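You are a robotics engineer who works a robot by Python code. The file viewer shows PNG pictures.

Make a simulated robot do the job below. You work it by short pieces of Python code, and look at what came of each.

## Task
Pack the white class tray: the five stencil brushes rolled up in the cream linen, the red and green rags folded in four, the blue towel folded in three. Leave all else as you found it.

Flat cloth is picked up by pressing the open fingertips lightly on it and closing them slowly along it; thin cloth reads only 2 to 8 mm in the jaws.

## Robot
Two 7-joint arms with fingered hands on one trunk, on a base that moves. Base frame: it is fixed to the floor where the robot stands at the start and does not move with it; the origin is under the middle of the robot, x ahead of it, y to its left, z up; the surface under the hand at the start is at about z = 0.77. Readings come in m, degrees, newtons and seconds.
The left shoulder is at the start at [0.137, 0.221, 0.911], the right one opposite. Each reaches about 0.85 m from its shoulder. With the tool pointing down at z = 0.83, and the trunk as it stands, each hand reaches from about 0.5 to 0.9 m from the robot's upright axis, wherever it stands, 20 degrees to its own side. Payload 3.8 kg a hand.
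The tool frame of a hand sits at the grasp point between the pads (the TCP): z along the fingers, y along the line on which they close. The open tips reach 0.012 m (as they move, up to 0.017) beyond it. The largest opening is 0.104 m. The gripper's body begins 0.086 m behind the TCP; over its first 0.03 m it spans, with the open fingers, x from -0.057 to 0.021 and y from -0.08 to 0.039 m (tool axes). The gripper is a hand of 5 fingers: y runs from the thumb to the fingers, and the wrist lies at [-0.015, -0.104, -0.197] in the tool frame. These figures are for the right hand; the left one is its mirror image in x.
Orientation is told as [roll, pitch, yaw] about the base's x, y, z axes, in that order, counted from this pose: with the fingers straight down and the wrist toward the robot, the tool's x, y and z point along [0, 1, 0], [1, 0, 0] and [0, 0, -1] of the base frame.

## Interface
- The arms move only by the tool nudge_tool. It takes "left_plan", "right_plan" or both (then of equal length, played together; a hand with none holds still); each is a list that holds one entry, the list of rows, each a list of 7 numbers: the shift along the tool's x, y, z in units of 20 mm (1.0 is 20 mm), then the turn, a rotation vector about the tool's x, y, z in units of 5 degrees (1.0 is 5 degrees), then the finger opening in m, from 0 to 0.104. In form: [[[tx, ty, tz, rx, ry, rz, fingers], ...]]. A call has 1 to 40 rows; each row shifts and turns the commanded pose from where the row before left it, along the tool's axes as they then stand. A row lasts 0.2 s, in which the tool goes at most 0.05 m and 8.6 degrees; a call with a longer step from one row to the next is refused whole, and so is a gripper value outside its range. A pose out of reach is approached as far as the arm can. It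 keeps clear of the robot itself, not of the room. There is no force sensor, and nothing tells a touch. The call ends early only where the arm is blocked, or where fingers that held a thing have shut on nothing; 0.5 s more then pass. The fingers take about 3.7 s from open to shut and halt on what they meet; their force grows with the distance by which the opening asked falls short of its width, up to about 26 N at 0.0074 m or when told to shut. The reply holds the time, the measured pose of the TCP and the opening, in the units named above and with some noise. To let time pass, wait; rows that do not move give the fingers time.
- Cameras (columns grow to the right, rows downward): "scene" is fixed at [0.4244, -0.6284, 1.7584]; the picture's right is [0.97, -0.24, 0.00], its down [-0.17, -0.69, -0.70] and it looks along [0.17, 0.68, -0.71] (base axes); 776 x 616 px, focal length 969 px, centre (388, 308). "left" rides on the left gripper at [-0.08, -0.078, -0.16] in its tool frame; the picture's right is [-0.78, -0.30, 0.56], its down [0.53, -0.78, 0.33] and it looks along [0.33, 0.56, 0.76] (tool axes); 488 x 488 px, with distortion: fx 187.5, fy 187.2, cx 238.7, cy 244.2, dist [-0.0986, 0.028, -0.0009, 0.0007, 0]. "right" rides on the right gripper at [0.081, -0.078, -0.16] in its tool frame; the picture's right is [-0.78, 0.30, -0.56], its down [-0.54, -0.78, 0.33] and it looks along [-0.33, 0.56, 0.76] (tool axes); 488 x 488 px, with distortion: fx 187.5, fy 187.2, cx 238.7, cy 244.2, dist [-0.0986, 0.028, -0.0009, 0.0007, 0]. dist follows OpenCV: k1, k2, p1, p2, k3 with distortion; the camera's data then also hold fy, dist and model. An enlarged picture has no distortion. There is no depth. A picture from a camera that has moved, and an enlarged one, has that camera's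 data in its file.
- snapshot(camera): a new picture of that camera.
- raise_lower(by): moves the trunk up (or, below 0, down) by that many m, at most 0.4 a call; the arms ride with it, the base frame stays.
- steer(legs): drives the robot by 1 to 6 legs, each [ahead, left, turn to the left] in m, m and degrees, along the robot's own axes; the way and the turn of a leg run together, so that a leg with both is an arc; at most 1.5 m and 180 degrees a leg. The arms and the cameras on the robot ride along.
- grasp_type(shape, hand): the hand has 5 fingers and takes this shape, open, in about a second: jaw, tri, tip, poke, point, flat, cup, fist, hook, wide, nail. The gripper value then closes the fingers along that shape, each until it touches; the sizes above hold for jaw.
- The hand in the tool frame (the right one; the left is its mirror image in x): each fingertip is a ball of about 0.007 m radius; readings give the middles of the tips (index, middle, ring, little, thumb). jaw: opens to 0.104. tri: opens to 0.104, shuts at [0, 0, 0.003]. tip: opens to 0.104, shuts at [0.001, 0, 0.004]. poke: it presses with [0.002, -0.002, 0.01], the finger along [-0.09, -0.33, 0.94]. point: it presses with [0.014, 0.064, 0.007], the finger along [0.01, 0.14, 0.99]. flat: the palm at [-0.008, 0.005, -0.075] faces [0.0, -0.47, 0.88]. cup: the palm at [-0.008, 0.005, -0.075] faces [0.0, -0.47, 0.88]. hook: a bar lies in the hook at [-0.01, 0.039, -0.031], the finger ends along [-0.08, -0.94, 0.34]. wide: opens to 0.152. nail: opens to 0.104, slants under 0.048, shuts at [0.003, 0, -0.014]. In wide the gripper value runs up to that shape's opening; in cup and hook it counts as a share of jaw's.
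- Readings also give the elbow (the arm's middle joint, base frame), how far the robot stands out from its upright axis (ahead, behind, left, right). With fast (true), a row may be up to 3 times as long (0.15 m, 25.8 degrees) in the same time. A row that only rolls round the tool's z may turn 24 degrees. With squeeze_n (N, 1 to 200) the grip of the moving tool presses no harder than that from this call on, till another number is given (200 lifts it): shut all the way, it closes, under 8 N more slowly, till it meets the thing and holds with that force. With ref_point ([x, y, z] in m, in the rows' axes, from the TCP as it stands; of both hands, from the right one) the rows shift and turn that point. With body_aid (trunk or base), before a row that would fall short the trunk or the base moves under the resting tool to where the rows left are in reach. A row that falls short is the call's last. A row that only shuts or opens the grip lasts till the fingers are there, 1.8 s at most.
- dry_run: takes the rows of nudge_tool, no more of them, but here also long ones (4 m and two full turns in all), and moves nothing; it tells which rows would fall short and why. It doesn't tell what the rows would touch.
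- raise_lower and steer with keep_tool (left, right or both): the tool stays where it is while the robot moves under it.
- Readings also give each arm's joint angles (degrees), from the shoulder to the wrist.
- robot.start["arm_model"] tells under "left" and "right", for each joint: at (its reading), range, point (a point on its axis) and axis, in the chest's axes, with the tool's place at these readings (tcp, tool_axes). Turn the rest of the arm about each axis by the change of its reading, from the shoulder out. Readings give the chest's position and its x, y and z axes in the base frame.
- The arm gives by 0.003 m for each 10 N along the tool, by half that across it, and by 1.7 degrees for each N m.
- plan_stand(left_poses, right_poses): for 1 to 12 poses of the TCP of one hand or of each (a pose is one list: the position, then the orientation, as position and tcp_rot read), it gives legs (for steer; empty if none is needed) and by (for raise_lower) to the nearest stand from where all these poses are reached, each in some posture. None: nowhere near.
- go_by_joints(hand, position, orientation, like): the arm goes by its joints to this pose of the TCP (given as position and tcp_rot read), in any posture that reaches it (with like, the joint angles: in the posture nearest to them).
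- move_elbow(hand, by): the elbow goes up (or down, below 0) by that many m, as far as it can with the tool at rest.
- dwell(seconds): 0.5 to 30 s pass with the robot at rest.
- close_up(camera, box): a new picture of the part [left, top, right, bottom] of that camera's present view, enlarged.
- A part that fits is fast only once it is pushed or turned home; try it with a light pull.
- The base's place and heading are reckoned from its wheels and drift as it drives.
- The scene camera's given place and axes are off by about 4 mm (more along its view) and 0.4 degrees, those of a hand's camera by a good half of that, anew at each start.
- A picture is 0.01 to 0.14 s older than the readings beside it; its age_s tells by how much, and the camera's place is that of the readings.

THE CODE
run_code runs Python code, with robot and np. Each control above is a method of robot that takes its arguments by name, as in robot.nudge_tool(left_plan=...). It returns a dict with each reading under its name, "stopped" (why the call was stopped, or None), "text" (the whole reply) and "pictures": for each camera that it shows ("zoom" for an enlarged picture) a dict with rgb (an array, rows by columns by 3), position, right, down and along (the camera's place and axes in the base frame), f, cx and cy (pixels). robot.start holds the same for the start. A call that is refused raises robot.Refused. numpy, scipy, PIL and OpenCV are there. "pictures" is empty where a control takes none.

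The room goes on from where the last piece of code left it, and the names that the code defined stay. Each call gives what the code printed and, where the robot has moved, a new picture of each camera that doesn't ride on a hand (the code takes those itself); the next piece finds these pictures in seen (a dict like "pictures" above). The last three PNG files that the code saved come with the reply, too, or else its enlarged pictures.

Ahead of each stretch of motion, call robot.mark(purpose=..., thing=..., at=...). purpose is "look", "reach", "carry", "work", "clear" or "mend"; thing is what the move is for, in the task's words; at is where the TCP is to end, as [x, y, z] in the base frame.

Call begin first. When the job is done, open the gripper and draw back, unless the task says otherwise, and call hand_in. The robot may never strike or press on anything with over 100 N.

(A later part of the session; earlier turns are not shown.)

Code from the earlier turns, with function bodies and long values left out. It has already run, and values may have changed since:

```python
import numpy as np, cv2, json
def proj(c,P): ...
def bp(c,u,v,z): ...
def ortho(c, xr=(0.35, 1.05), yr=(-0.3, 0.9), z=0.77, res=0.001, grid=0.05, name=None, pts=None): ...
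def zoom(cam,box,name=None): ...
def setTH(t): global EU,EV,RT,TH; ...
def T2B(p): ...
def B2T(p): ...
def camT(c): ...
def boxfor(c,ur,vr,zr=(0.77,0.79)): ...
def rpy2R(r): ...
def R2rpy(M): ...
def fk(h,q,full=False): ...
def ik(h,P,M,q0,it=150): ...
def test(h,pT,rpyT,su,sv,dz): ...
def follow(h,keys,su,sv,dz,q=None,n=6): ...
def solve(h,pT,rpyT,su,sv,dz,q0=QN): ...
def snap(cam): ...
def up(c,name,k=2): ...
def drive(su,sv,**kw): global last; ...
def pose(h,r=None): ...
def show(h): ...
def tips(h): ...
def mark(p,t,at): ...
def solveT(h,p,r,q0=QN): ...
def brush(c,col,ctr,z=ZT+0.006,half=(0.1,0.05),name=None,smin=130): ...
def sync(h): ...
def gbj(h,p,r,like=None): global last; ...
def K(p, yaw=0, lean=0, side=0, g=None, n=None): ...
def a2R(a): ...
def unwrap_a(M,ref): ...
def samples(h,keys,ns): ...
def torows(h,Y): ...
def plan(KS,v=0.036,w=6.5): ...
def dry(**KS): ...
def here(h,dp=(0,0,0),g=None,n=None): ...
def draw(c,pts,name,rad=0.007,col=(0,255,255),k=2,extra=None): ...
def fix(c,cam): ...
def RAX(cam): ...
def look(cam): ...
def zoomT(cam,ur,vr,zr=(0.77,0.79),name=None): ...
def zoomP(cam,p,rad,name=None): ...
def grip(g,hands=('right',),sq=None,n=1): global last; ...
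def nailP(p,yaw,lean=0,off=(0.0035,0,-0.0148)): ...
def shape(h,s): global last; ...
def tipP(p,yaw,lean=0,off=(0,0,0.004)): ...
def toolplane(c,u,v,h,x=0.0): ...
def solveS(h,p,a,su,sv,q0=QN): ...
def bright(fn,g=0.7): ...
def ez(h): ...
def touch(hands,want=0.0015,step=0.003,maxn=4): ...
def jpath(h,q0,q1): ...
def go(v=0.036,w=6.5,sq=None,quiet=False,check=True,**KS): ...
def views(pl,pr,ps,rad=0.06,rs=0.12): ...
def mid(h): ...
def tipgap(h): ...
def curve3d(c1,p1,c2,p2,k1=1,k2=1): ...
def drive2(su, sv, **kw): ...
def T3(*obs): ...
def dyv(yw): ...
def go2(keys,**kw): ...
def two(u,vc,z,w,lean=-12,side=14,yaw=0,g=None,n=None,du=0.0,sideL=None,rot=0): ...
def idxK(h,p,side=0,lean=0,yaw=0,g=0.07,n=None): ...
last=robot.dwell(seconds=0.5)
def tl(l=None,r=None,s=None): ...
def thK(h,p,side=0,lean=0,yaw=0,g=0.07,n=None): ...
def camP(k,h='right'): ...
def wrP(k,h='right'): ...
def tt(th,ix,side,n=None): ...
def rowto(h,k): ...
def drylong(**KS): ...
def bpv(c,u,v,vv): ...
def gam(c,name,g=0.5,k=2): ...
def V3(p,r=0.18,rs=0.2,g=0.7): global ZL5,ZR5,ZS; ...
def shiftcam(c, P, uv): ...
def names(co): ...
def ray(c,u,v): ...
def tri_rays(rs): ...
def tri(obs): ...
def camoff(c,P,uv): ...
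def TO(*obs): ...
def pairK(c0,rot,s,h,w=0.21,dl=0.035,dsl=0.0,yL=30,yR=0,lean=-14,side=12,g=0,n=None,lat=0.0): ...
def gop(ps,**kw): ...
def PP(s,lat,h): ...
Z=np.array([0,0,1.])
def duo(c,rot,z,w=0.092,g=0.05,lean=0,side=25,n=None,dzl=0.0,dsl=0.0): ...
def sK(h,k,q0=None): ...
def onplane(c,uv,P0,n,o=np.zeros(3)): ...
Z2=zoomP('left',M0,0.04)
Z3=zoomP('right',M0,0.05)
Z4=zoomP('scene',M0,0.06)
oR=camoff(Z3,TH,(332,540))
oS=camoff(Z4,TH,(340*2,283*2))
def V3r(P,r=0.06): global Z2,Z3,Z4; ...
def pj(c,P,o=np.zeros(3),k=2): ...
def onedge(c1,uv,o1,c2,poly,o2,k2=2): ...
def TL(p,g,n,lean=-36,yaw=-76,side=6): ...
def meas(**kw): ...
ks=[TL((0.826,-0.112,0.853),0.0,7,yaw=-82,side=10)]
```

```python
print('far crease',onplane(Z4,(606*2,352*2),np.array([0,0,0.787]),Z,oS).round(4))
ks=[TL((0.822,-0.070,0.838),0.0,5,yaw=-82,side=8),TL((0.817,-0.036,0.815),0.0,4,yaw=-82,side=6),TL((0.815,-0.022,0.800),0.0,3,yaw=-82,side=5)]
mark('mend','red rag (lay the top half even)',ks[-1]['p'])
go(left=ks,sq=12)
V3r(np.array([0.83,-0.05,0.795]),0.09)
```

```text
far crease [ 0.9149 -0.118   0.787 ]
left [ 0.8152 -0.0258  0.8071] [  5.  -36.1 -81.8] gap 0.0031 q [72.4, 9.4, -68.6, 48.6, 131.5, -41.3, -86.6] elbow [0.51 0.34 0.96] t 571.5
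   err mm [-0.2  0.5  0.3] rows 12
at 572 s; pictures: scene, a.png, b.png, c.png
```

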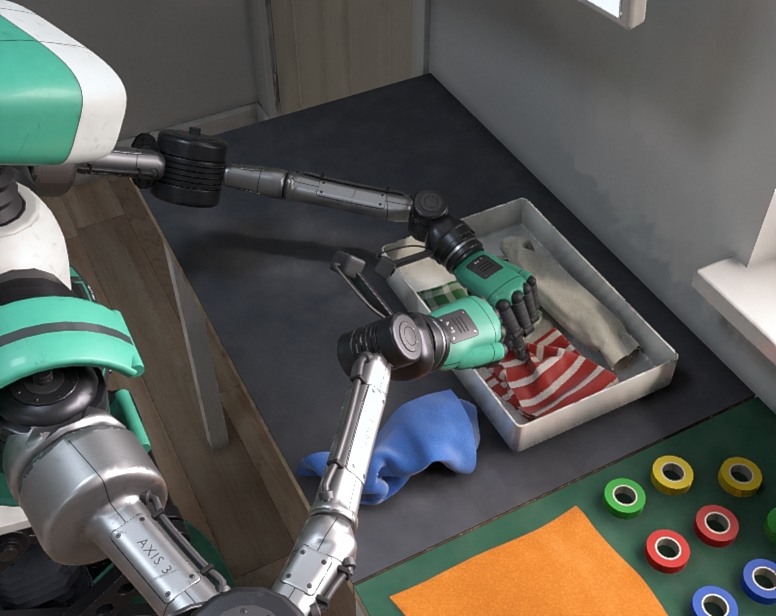

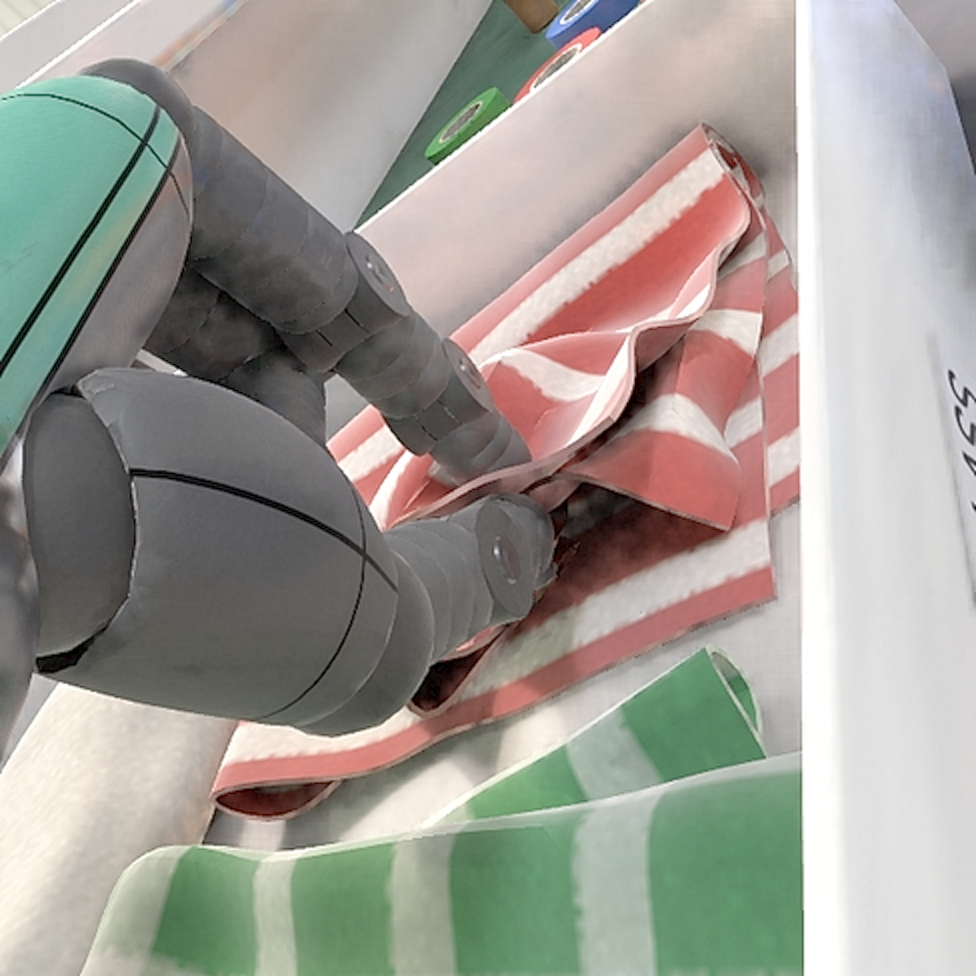

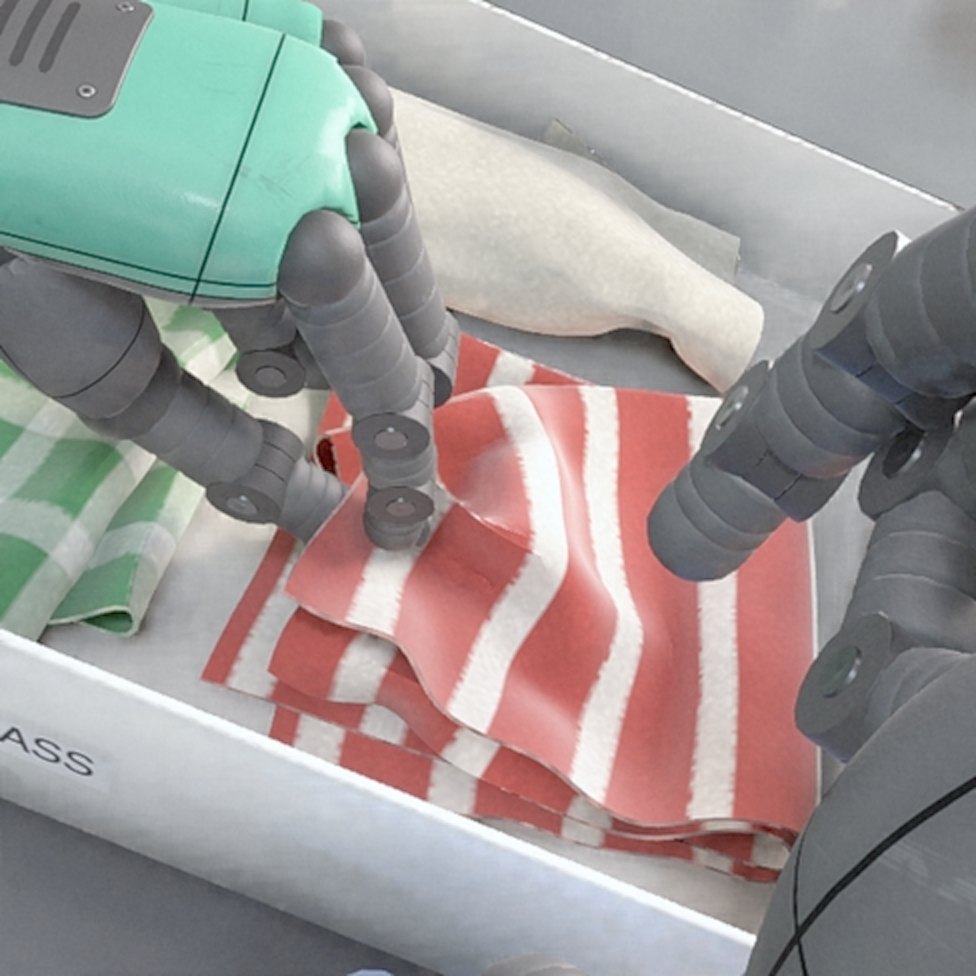

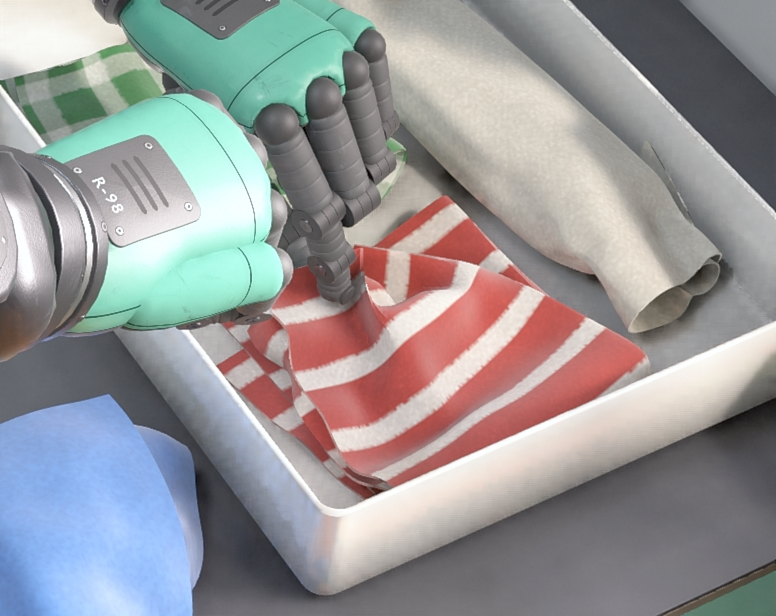

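```python
ks=[TL((0.824,-0.030,0.825),0.0,3,yaw=-82,side=6),TL((0.836,-0.035,0.843),0.0,3,yaw=-82,side=10)]
mark('mend','red rag (lay the top half even)',ks[-1]['p'])
go(left=ks,sq=12)
V3r(np.array([0.835,-0.05,0.80]),0.09)
```

```text
left [ 0.8357 -0.0394  0.85  ] [  9.9 -36.1 -82.4] gap 0.0031 q [77.5, 8.9, -71.3, 50.2, 131.1, -36.4, -83.4] elbow [0.52 0.34 0.99] t 573.8
   err mm [-0.4 -0.1  0.2] rows 6
at 574 s; pictures: scene, a.png, b.png, c.png
```

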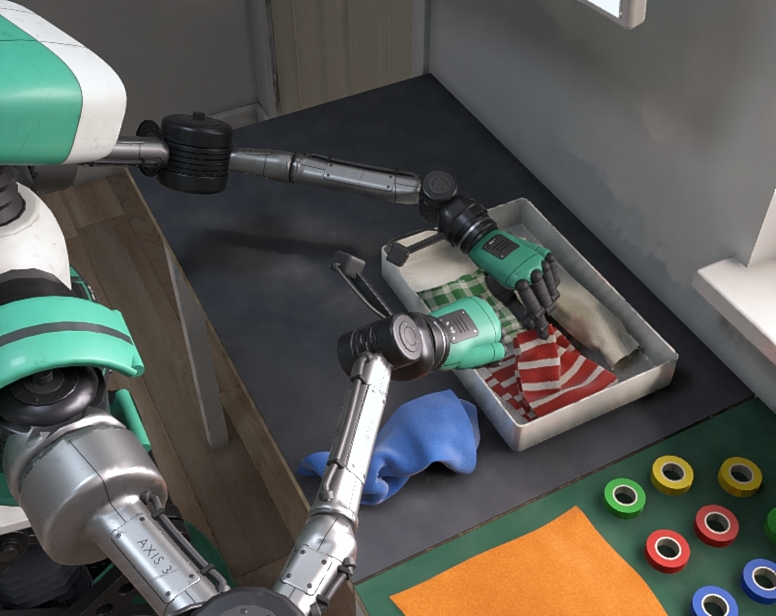

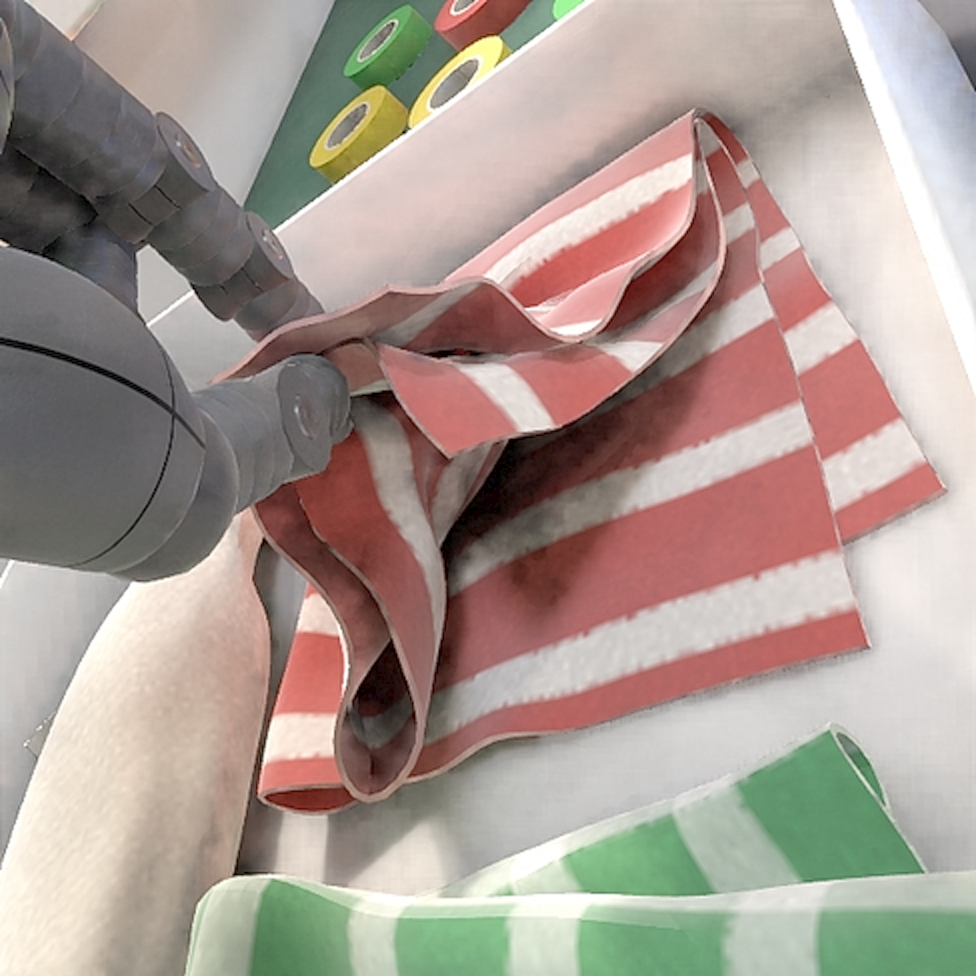

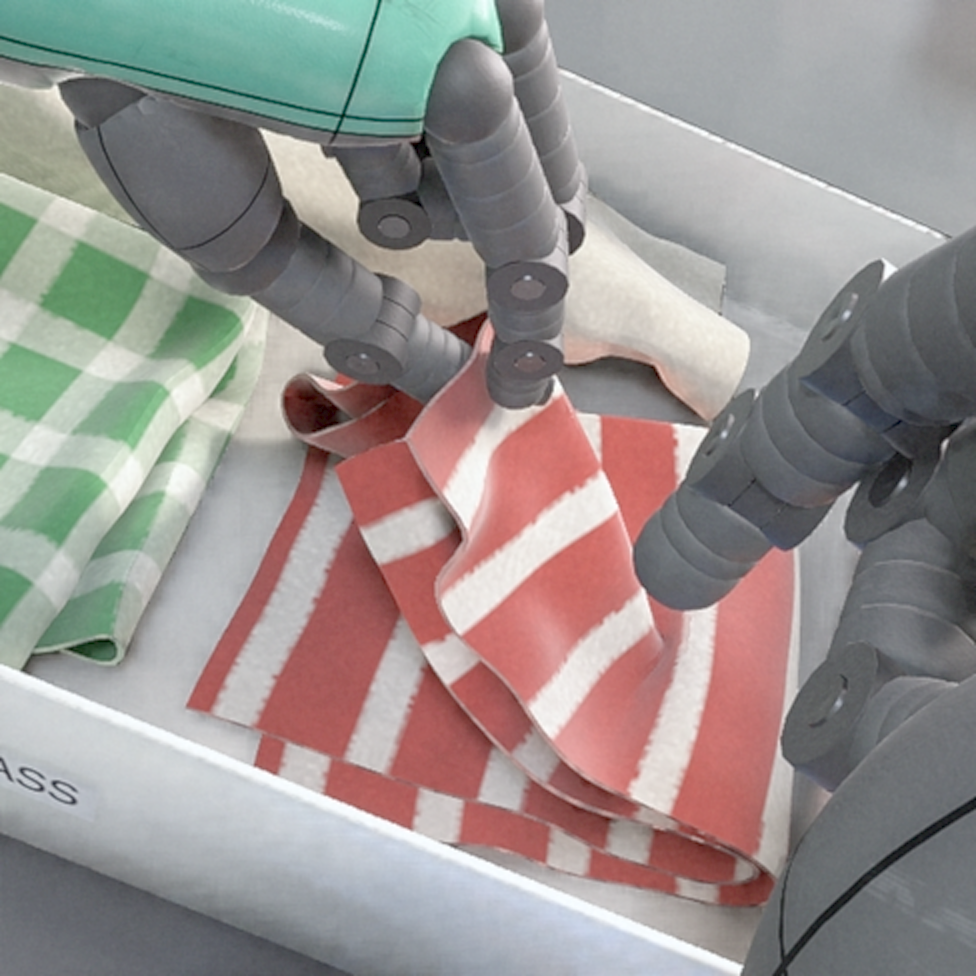

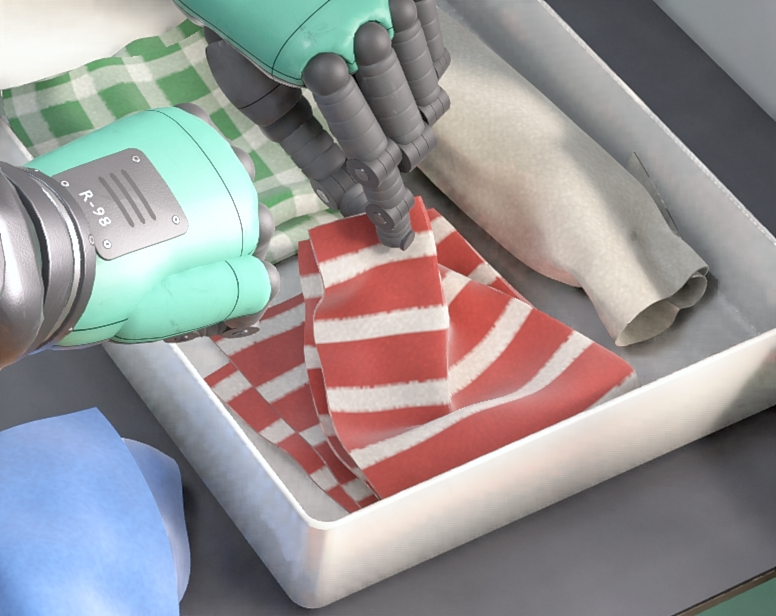

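```python
ks=[TL((0.803,-0.050,0.840),0.0,5,yaw=-86,side=6)]
mark('mend','red rag (lay the top half even)',ks[-1]['p'])
go(left=ks,sq=12)
V3r(np.array([0.83,-0.05,0.80]),0.09)
```

```text
left [ 0.8029 -0.055   0.8476] [  6.3 -36.1 -86. ] gap 0.0031 q [76.7, 8.4, -71.2, 51.8, 131.2, -41.1, -82.1] elbow [0.52 0.34 0.98] t 575.2
   err mm [-0.1 -0.6  0.8] rows 5
at 576 s; pictures: scene, a.png, b.png, c.png
```

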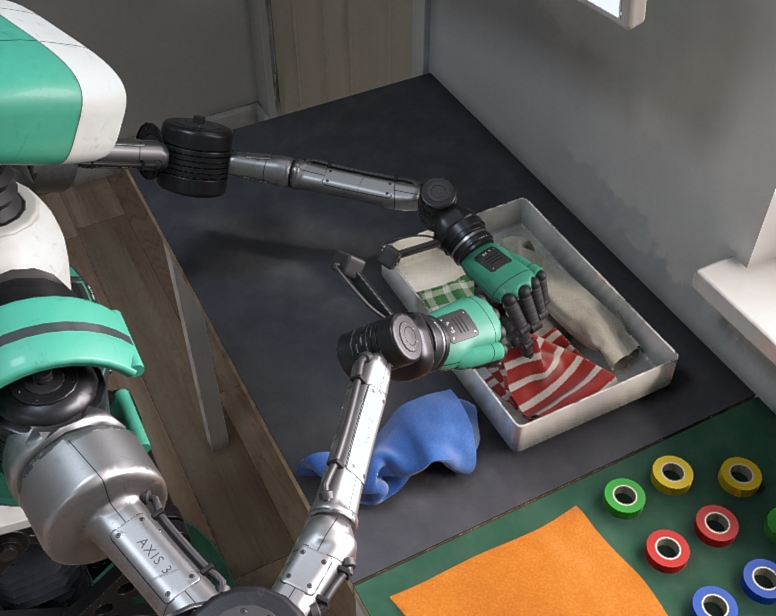

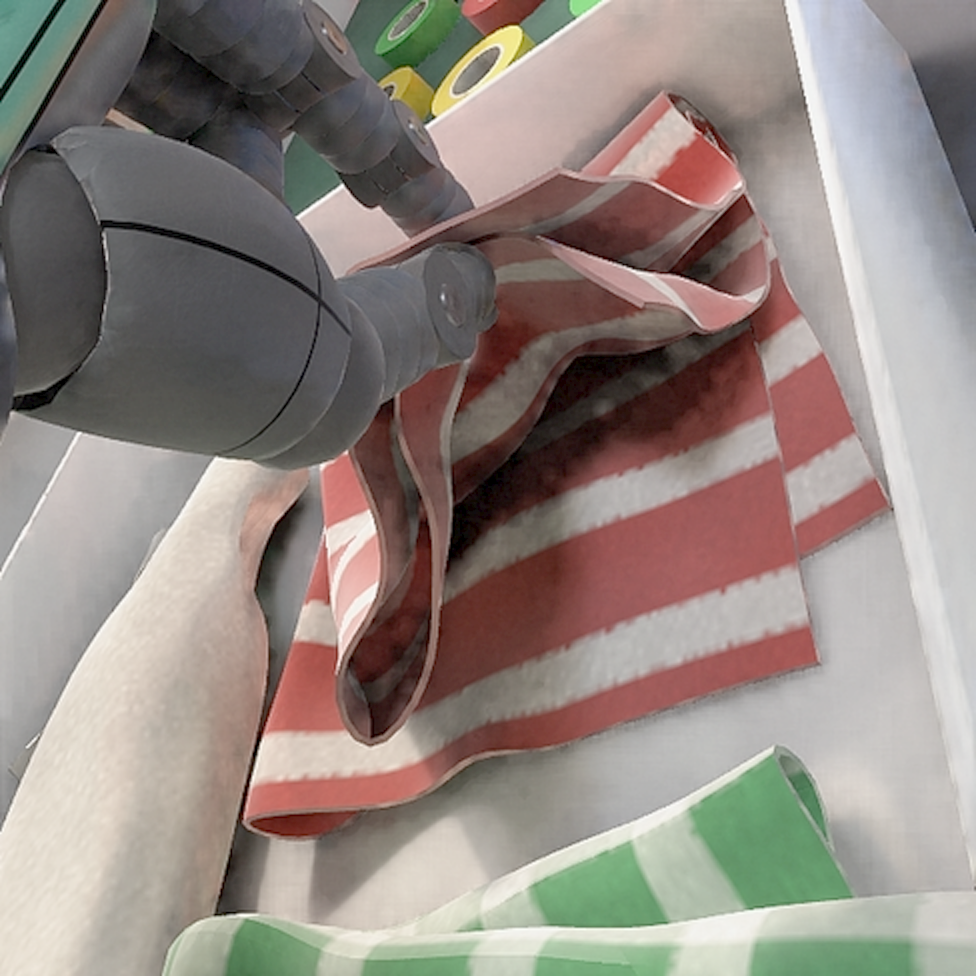

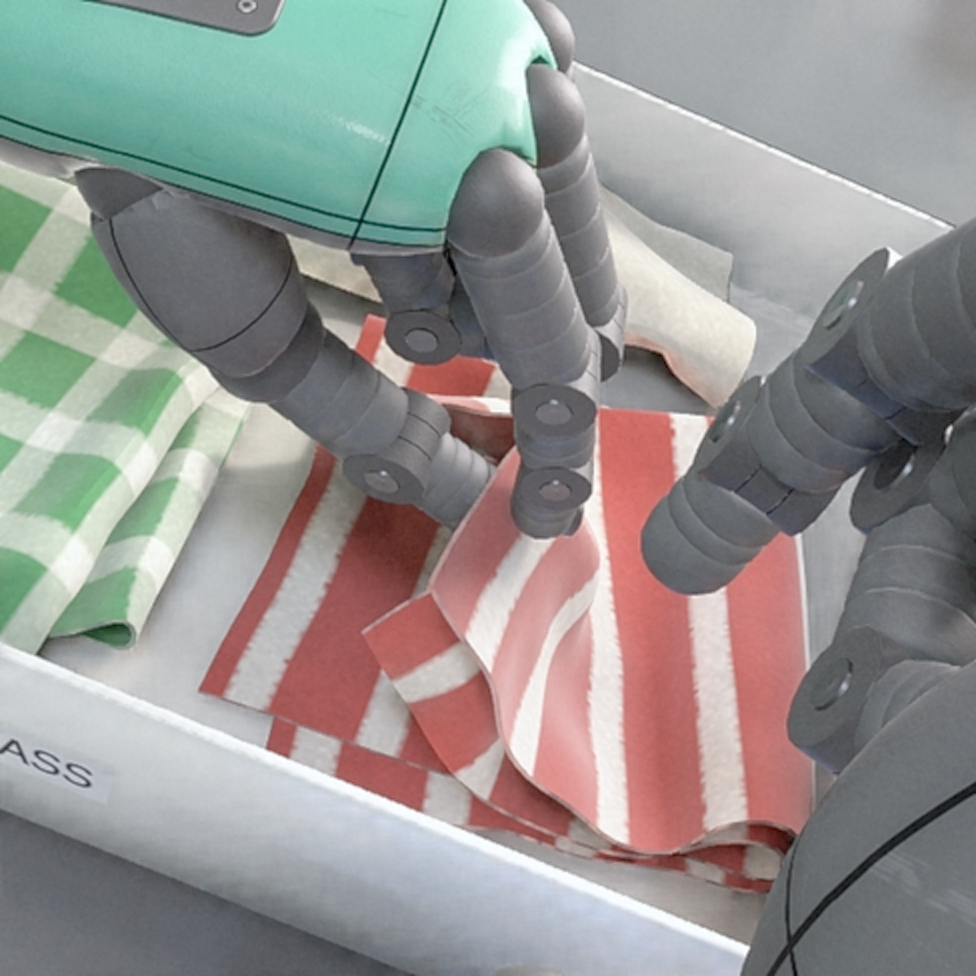

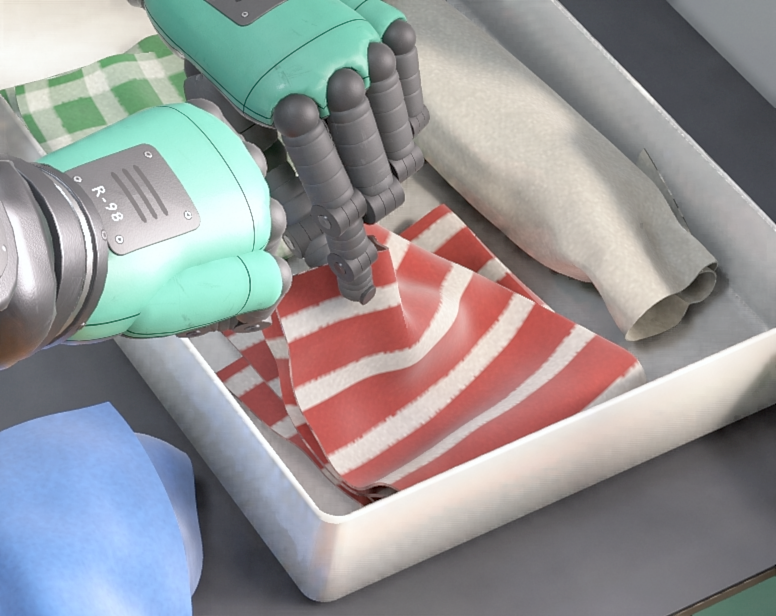

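```python
ks=[TL((0.806,-0.032,0.820),0.0,3,yaw=-86,side=10),TL((0.803,-0.019,0.803),0.0,3,yaw=-86,side=12)]
mark('mend','red rag (lay the top half even)',ks[-1]['p'])
go(left=ks,sq=12)
V3r(np.array([0.83,-0.04,0.795]),0.085)
```

```text
left [ 0.8027 -0.0232  0.8103] [ 11.8 -36.  -86. ] gap 0.0031 q [71.3, 14.7, -71.2, 59.0, 131.1, -35.0, -88.1] elbow [0.5  0.37 0.96] t 577.0
   err mm [0.1 0.2 0.5] rows 6
at 578 s; pictures: scene, a.png, b.png, c.png
```

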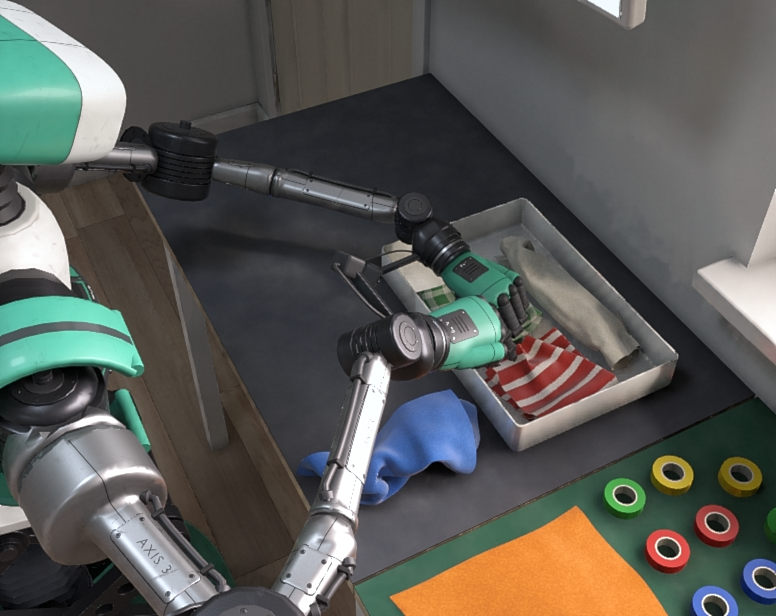

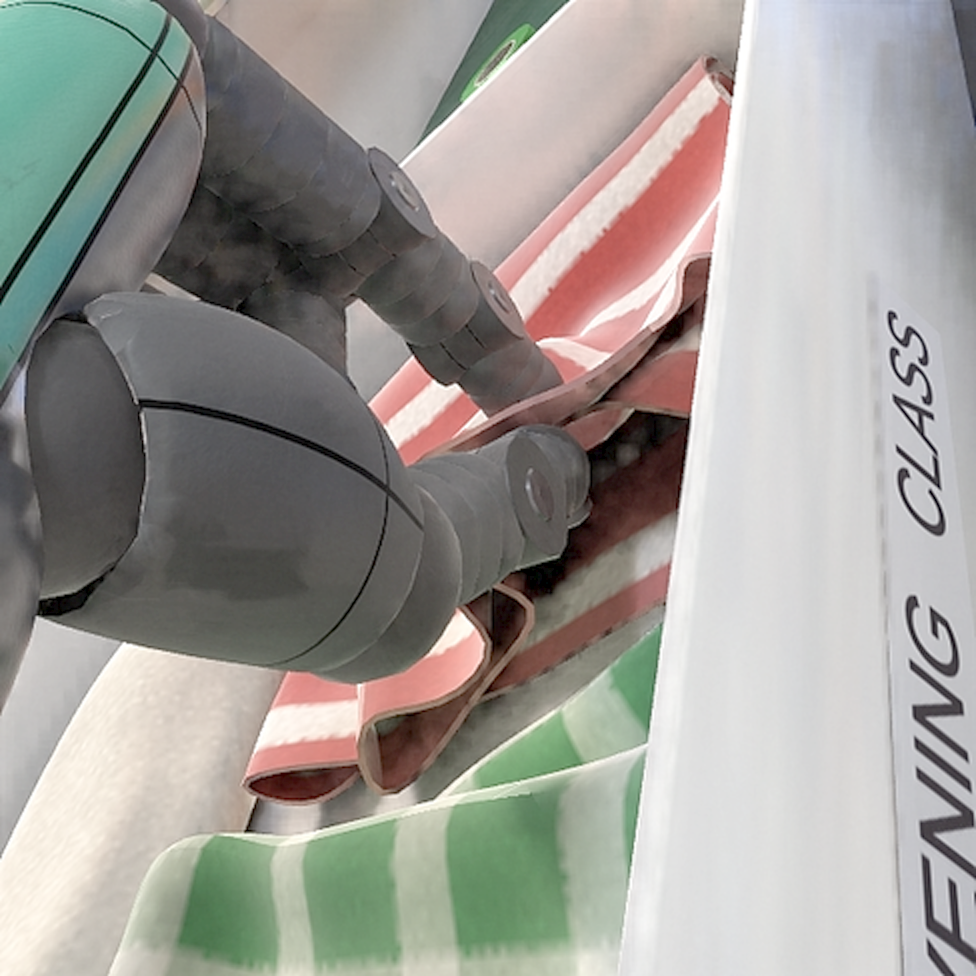

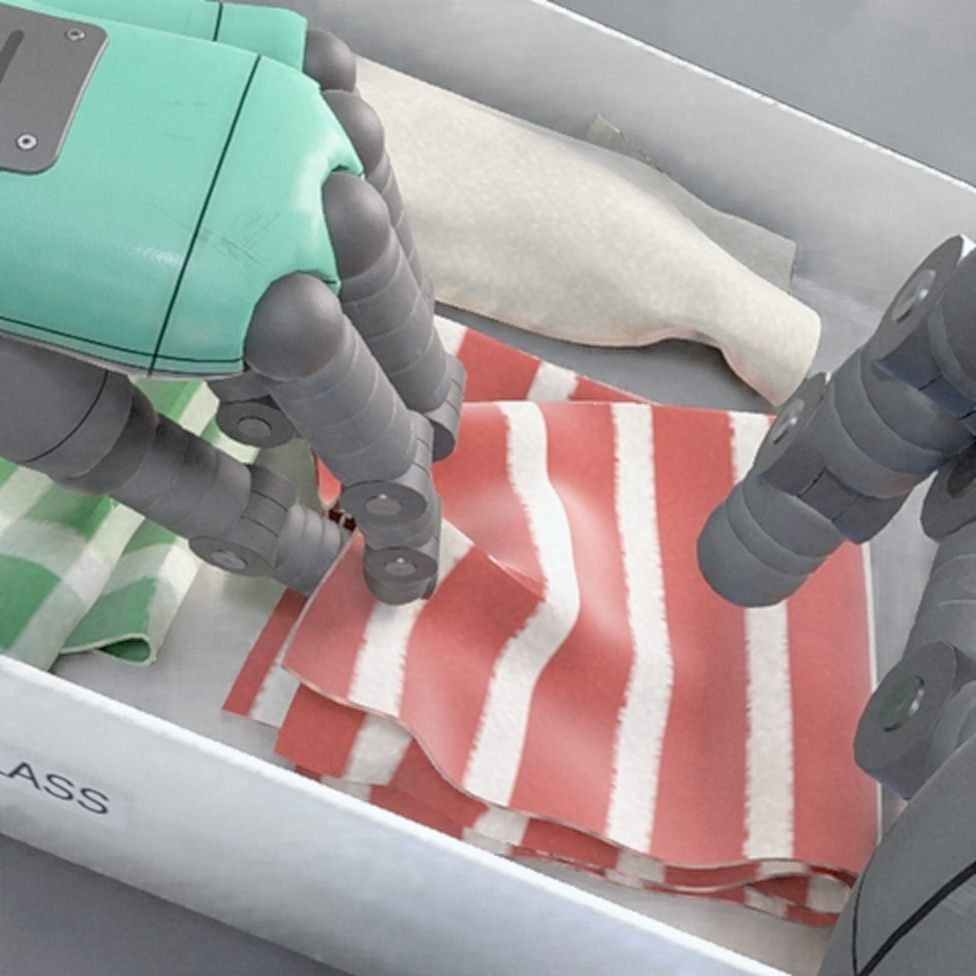

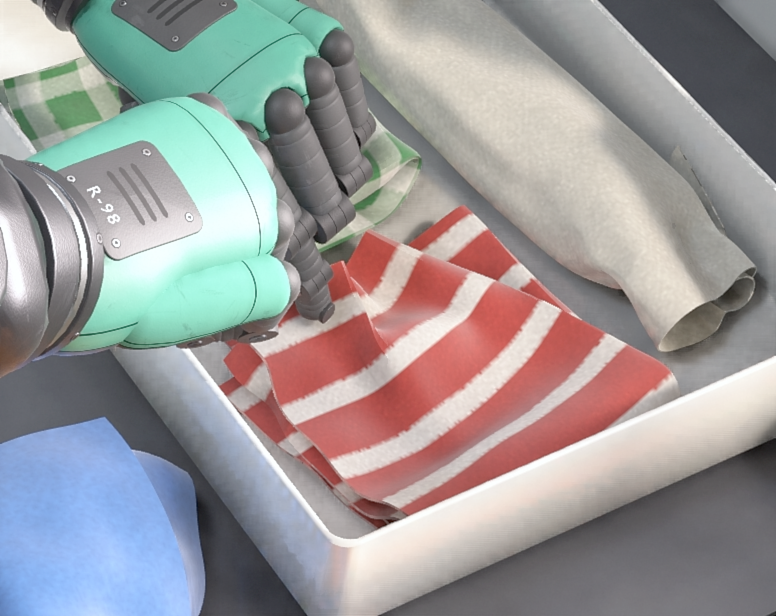

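```python
ks=[TL((0.803,-0.018,0.799),0.014,3,yaw=-85,side=11),TL((0.808,-0.017,0.7945),0.028,3,yaw=-84,side=10),TL((0.828,-0.015,0.795),0.035,4,yaw=-80,side=9),TL((0.850,-0.012,0.7975),0.035,4,yaw=-76,side=8)]
mark('mend','red rag (smooth the ruck out)',ks[-1]['p'])
go(left=ks,sq=12)
V3r(np.array([0.83,-0.04,0.795]),0.085)
```

```text
left [ 0.8543 -0.0299  0.8151] [  8.  -35.7 -76. ] gap 0.036 q [74.5, 5.8, -68.6, 43.2, 130.2, -34.6, -85.9] elbow [0.51 0.33 0.97] t 581.1
   err mm [0.2 0.2 0.5] rows 14
at 581 s; pictures: scene, a.png, b.png, c.png
```

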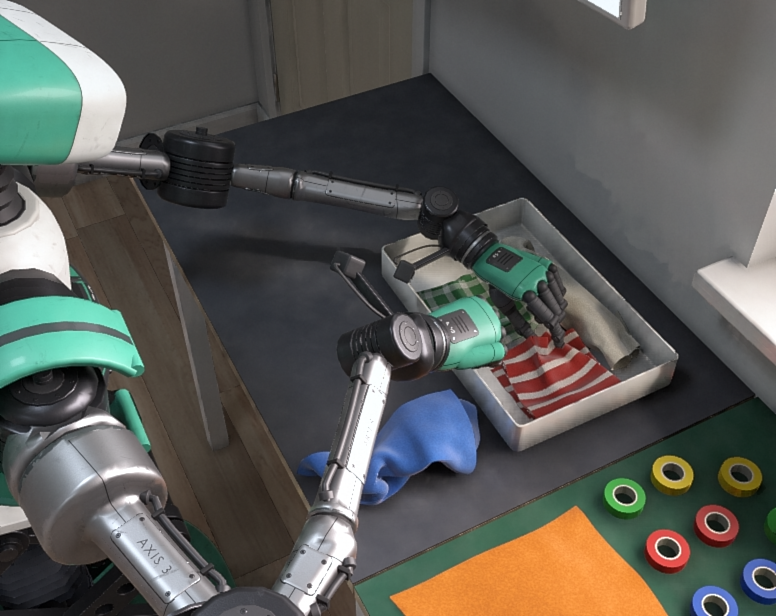

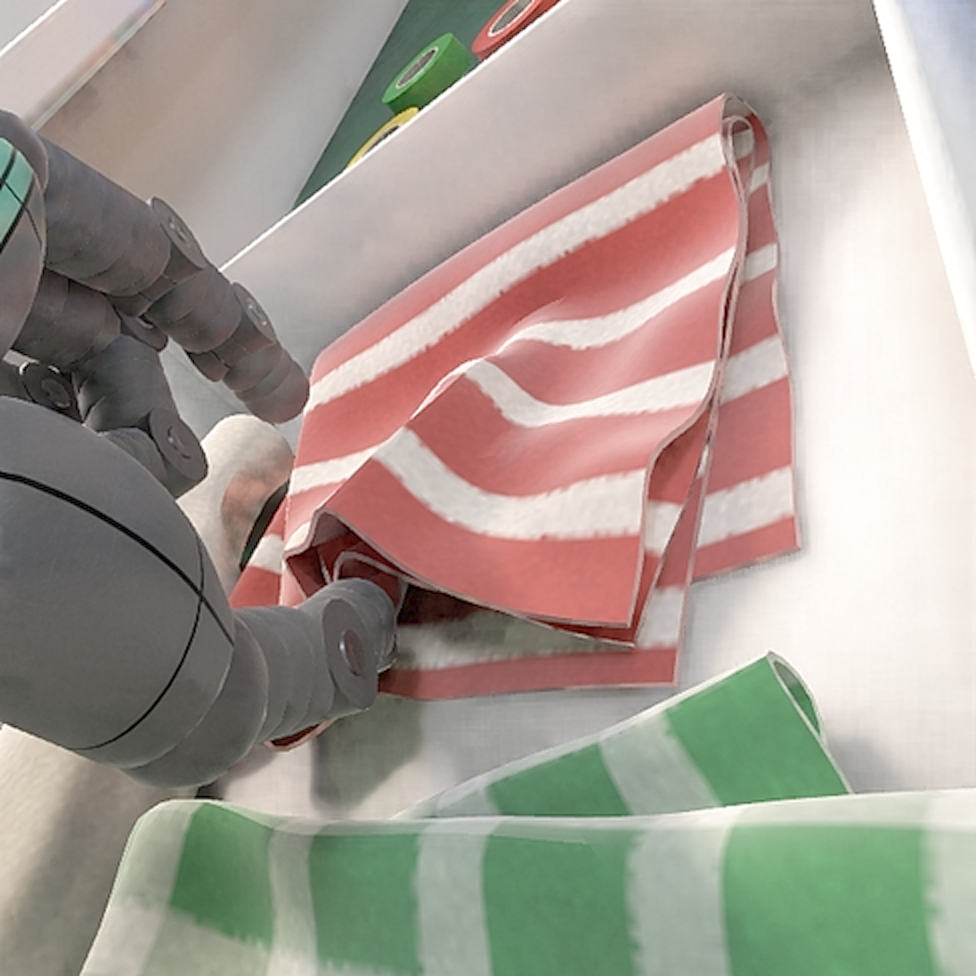

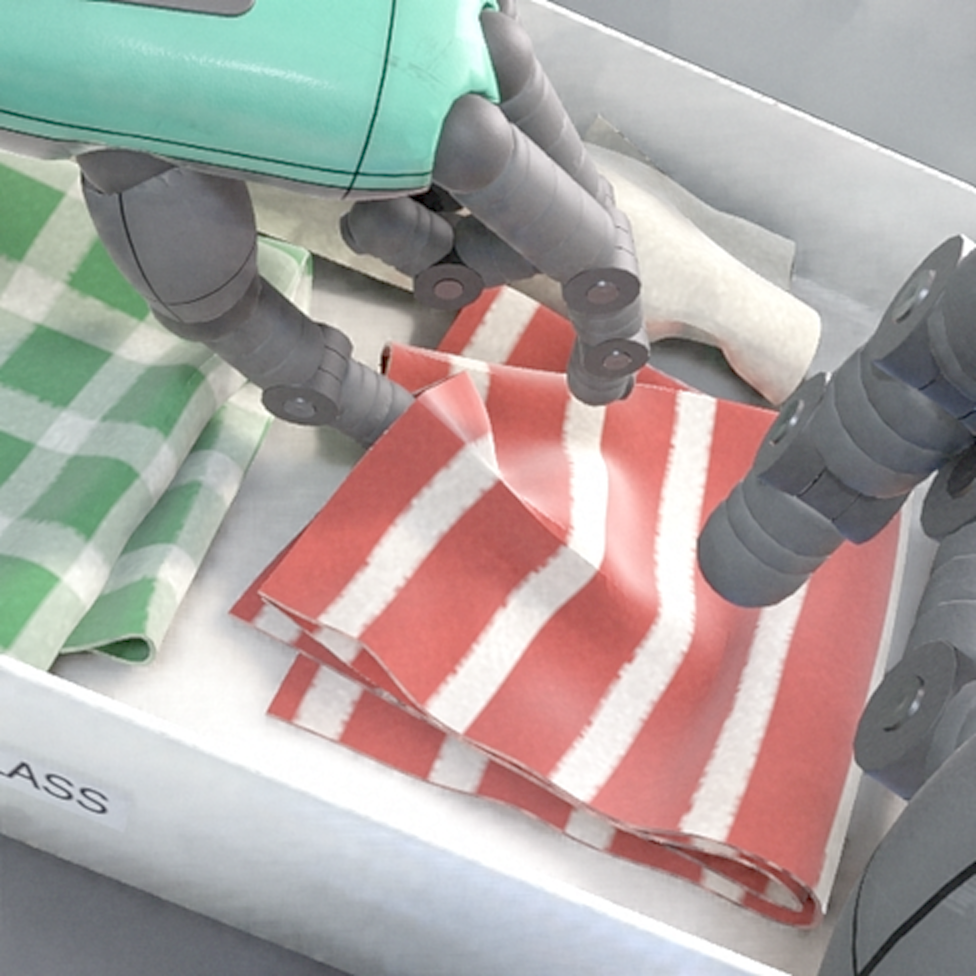

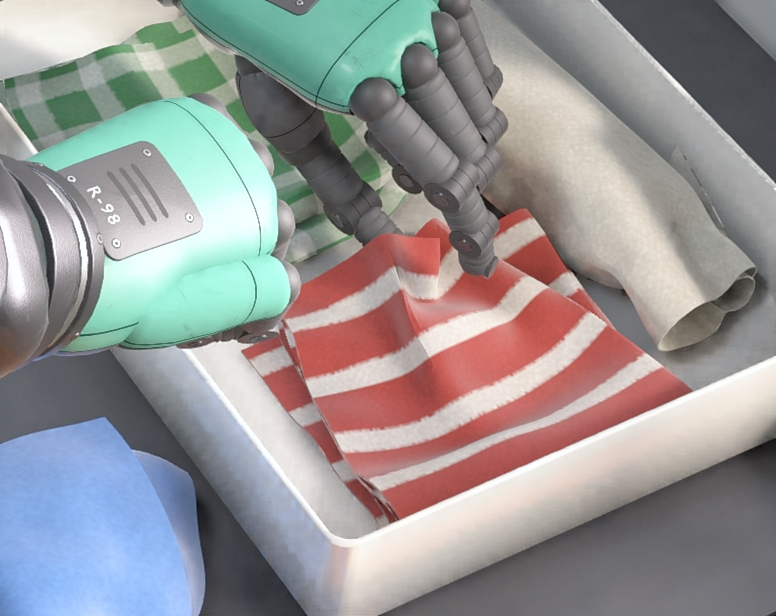

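```python
mark('mend','red rag (spread the ruck flat)',[0.845,-0.035,0.84])
kR=thK('right',(0.812,-0.035,0.838),side=10,lean=0,yaw=0,g=0.042,n=6)
go(left=[TL((0.846,0.004,0.800),0.035,3,yaw=-76,side=8),TL((0.840,0.035,0.83),0.04,3,yaw=-72,side=5,lean=-30),K((0.82,0.10,0.90),yaw=-50,lean=-20,side=-5,g=0.045,n=4),K((0.80,0.125,0.90),yaw=-35,lean=-15,side=-12,g=0.05,n=6)],
   right=[here('right',n=3),here('right',(0.01,0,0),n=3),K((0.77,-0.06,0.905),side=14,lean=-6,g=0.045),kR])
V3r(np.array([0.85,-0.04,0.795]),0.085)
print(tips('right')[[0,4]].round(4))
```

```text
left [0.8002 0.1249 0.9004] [-12.  -14.8 -34.9] gap 0.0493 q [123.6, 34.8, -126.2, 93.5, 99.5, -14.1, 24.7] elbow [0.49 0.47 1.18] t 585.0
   err mm [ 0.2 -0.1  0.4] rows 16
right [ 0.84   -0.0361  0.8407] [ 9.9 -0.1  0. ] gap 0.0428 q [96.2, 41.2, -93.2, 85.3, 62.5, -51.5, 56.8] elbow [ 0.48 -0.29  1.07] t 585.0
   err mm [-0.5 -0.6 -0.3] rows 16
[[ 0.8674 -0.0352  0.8364]
 [ 0.8113 -0.036   0.8379]]
at 585 s; pictures: scene, a.png, b.png, c.png
```

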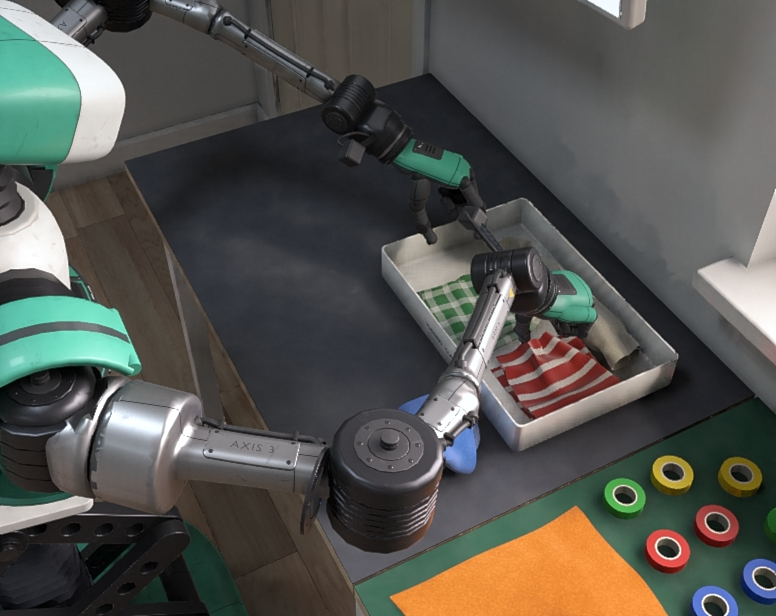

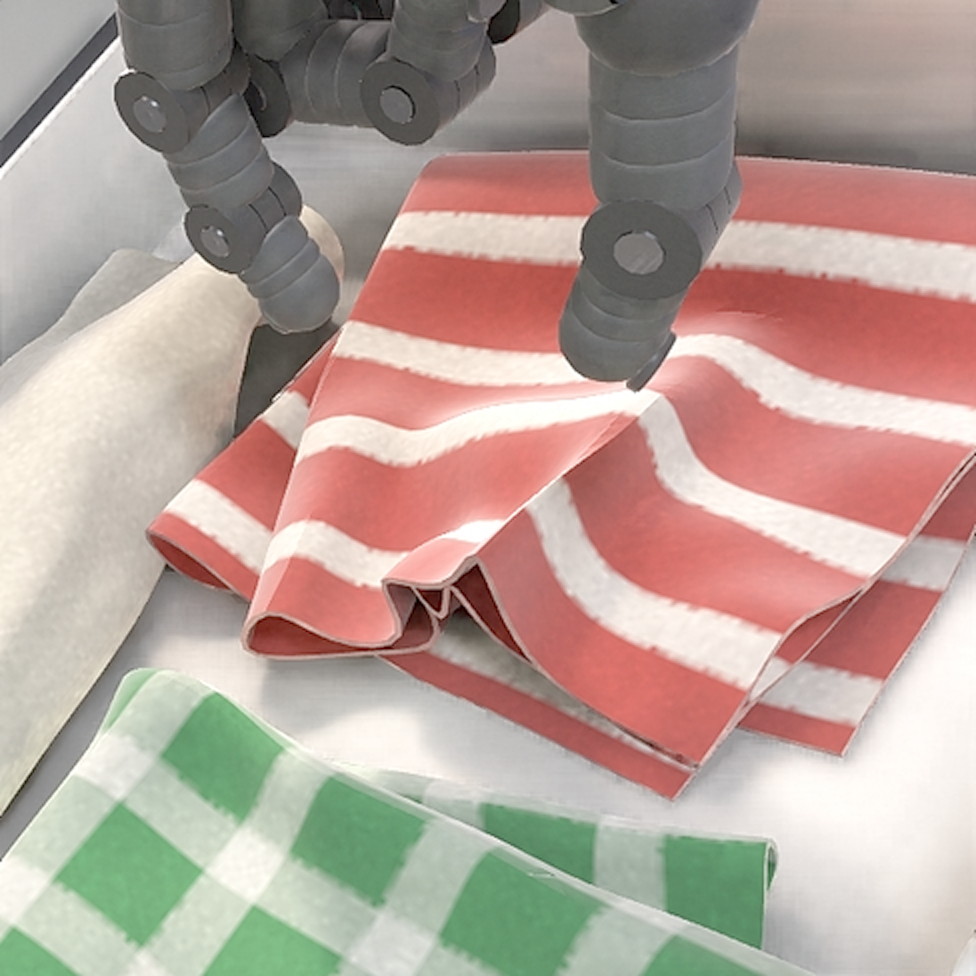

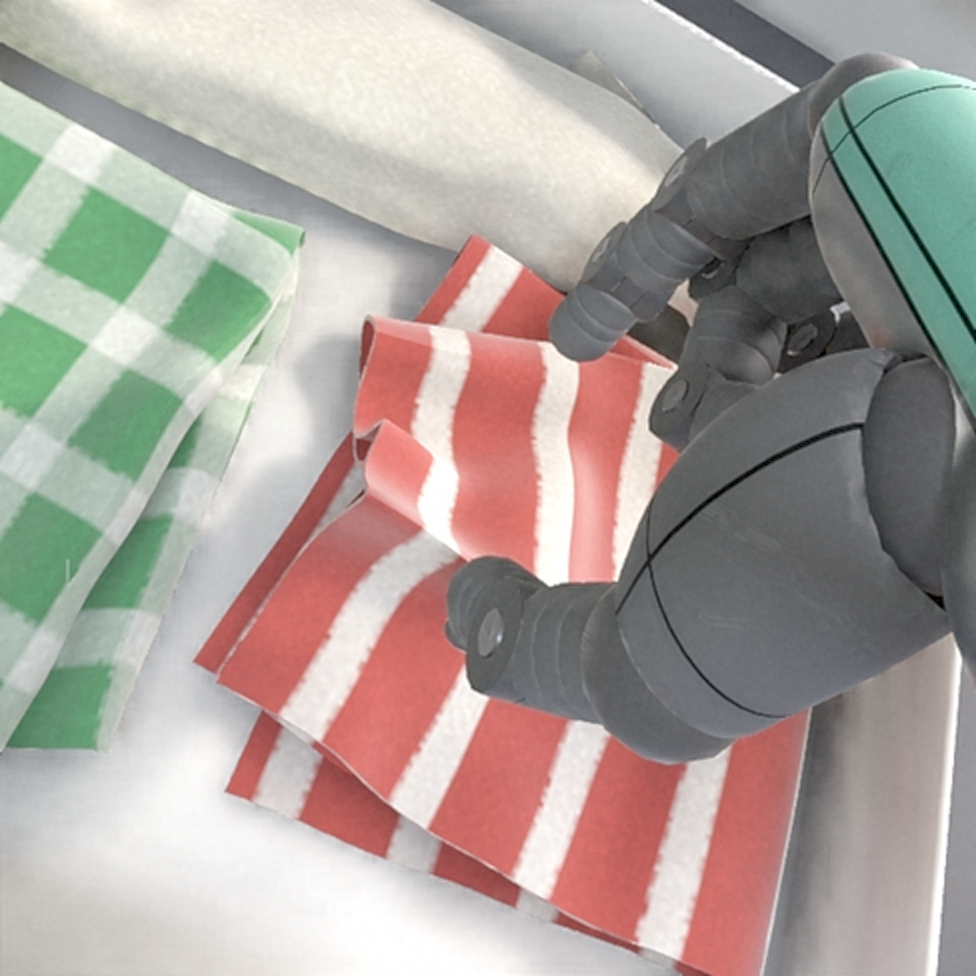

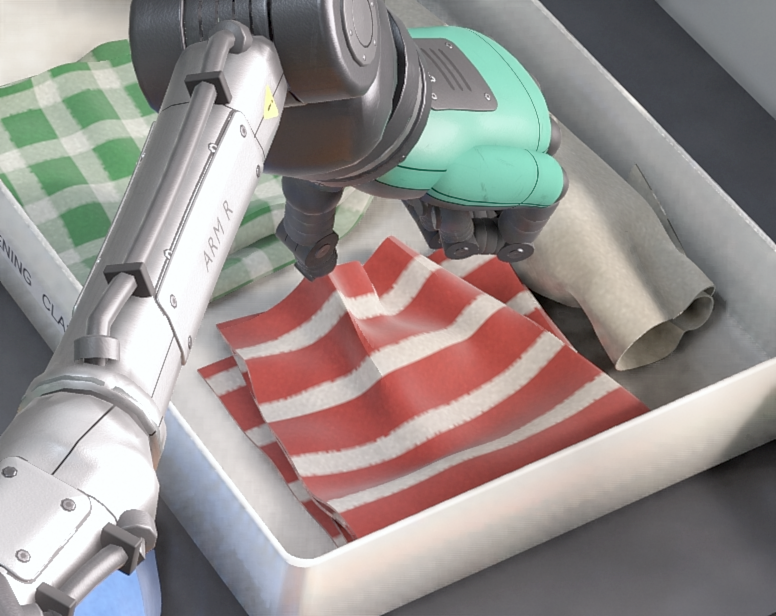

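```python
tp=tips('right');TH=tp[4];IX=tp[0]
oL2=(camoff(Z2,TH,(617,330))+camoff(Z2,IX,(295,290)))/2;oR=(camoff(Z3,TH,(487,597))+camoff(Z3,IX,(585,325)))/2
print(camoff(Z2,TH,(617,330)).round(4),camoff(Z2,IX,(295,290)).round(4),camoff(Z3,TH,(487,597)).round(4),camoff(Z3,IX,(585,325)).round(4))
oS=camoff(Z4,TH,(318*2,258*2));print(oS.round(4))
meas(c=((697,768),(217,680),(216,327)),a=((673,799),(194,661),None),b=((843,755),(226,790),(196,371)),rucktop=((477,558),(366,492),None),overhang=((385,582),(382,421),(362,262)),topcr=((246,625),(368,317),(388,237)),lowcr=((147,532),(472,236),None),s1crease=((290,535),(450,345),(425,262)),s2crease=((320,430),(560,355),(487,300)))
for uv in [(445,390),(555,420),(330,640),(440,700)]: print(uv,onplane(Z3,uv,np.array([0,0,0.781]),Z,oR).round(4))
```

```text
[-0.0023  0.0042 -0.0057] [-0.0045  0.0036 -0.0078] [-0.0003 -0.0016  0.0004] [-0.001  -0.0001 -0.0006]
[-0.0027  0.0003 -0.0014]
c (array([ 0.7915, -0.0046,  0.7764]), array([0.0014, 0.0018, 0.001 ]))
a (array([ 0.7946, -0.0009,  0.7686]), array([0.0005, 0.0005]))
b (array([ 0.7749, -0.0167,  0.7719]), array([0.001 , 0.0009, 0.0008]))
rucktop (array([ 0.8303, -0.0146,  0.8018]), array([0.0002, 0.0002]))
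overhang (array([ 0.8506, -0.0127,  0.792 ]), array([0.0008, 0.0014, 0.0019]))
topcr (array([ 8.744e-01, -1.000e-04,  7.847e-01]), array([0.001 , 0.001 , 0.0003]))
lowcr (array([ 0.9099, -0.0153,  0.7833]), array([0.0013, 0.0013]))
s1crease (array([ 0.8769, -0.0205,  0.7876]), array([0.0007, 0.0013, 0.0007]))
s2crease (array([ 0.8882, -0.0475,  0.7866]), array([0.0003, 0.0005, 0.0002]))
(445, 390) [ 0.8677 -0.0253  0.781 ]
(555, 420) [ 0.8738 -0.0536  0.781 ]
(330, 640) [ 0.806  -0.0234  0.781 ]
(440, 700) [ 0.8039 -0.0499  0.781 ]
at 585 s; pictures: none, as the robot has not moved
```

```python
mark('mend','red rag (spread the ruck flat)',[0.836,-0.025,0.782])
RP=dict(side=10,lean=0.8,yaw=-3)
go(right=[thK('right',(0.8065,-0.0235,0.80),g=0.046,n=3,**RP),thK('right',(0.8065,-0.0235,0.7795),g=0.046,n=4,**RP)],sq=200)
touch(['right'],want=0.0012,step=0.002)
print(tips('right')[[0,4]].round(4))
V3r(np.array([0.85,-0.03,0.785]),0.07)
```

```text
right [ 0.8376 -0.026   0.7855] [10.   0.4 -2.9] gap 0.0462 q [90.5, 38.2, -94.1, 82.7, 55.2, -49.2, 64.2] elbow [ 0.49 -0.28  1.05] t 586.9
   err mm [ 0.7 -0.4  3.5] rows 7
right touch z [ 0.8377 -0.026   0.7861] e 1.8
[[ 0.8678 -0.0275  0.7811]
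 [ 0.8069 -0.0239  0.7839]]
at 588 s; pictures: scene, a.png, b.png, c.png
```

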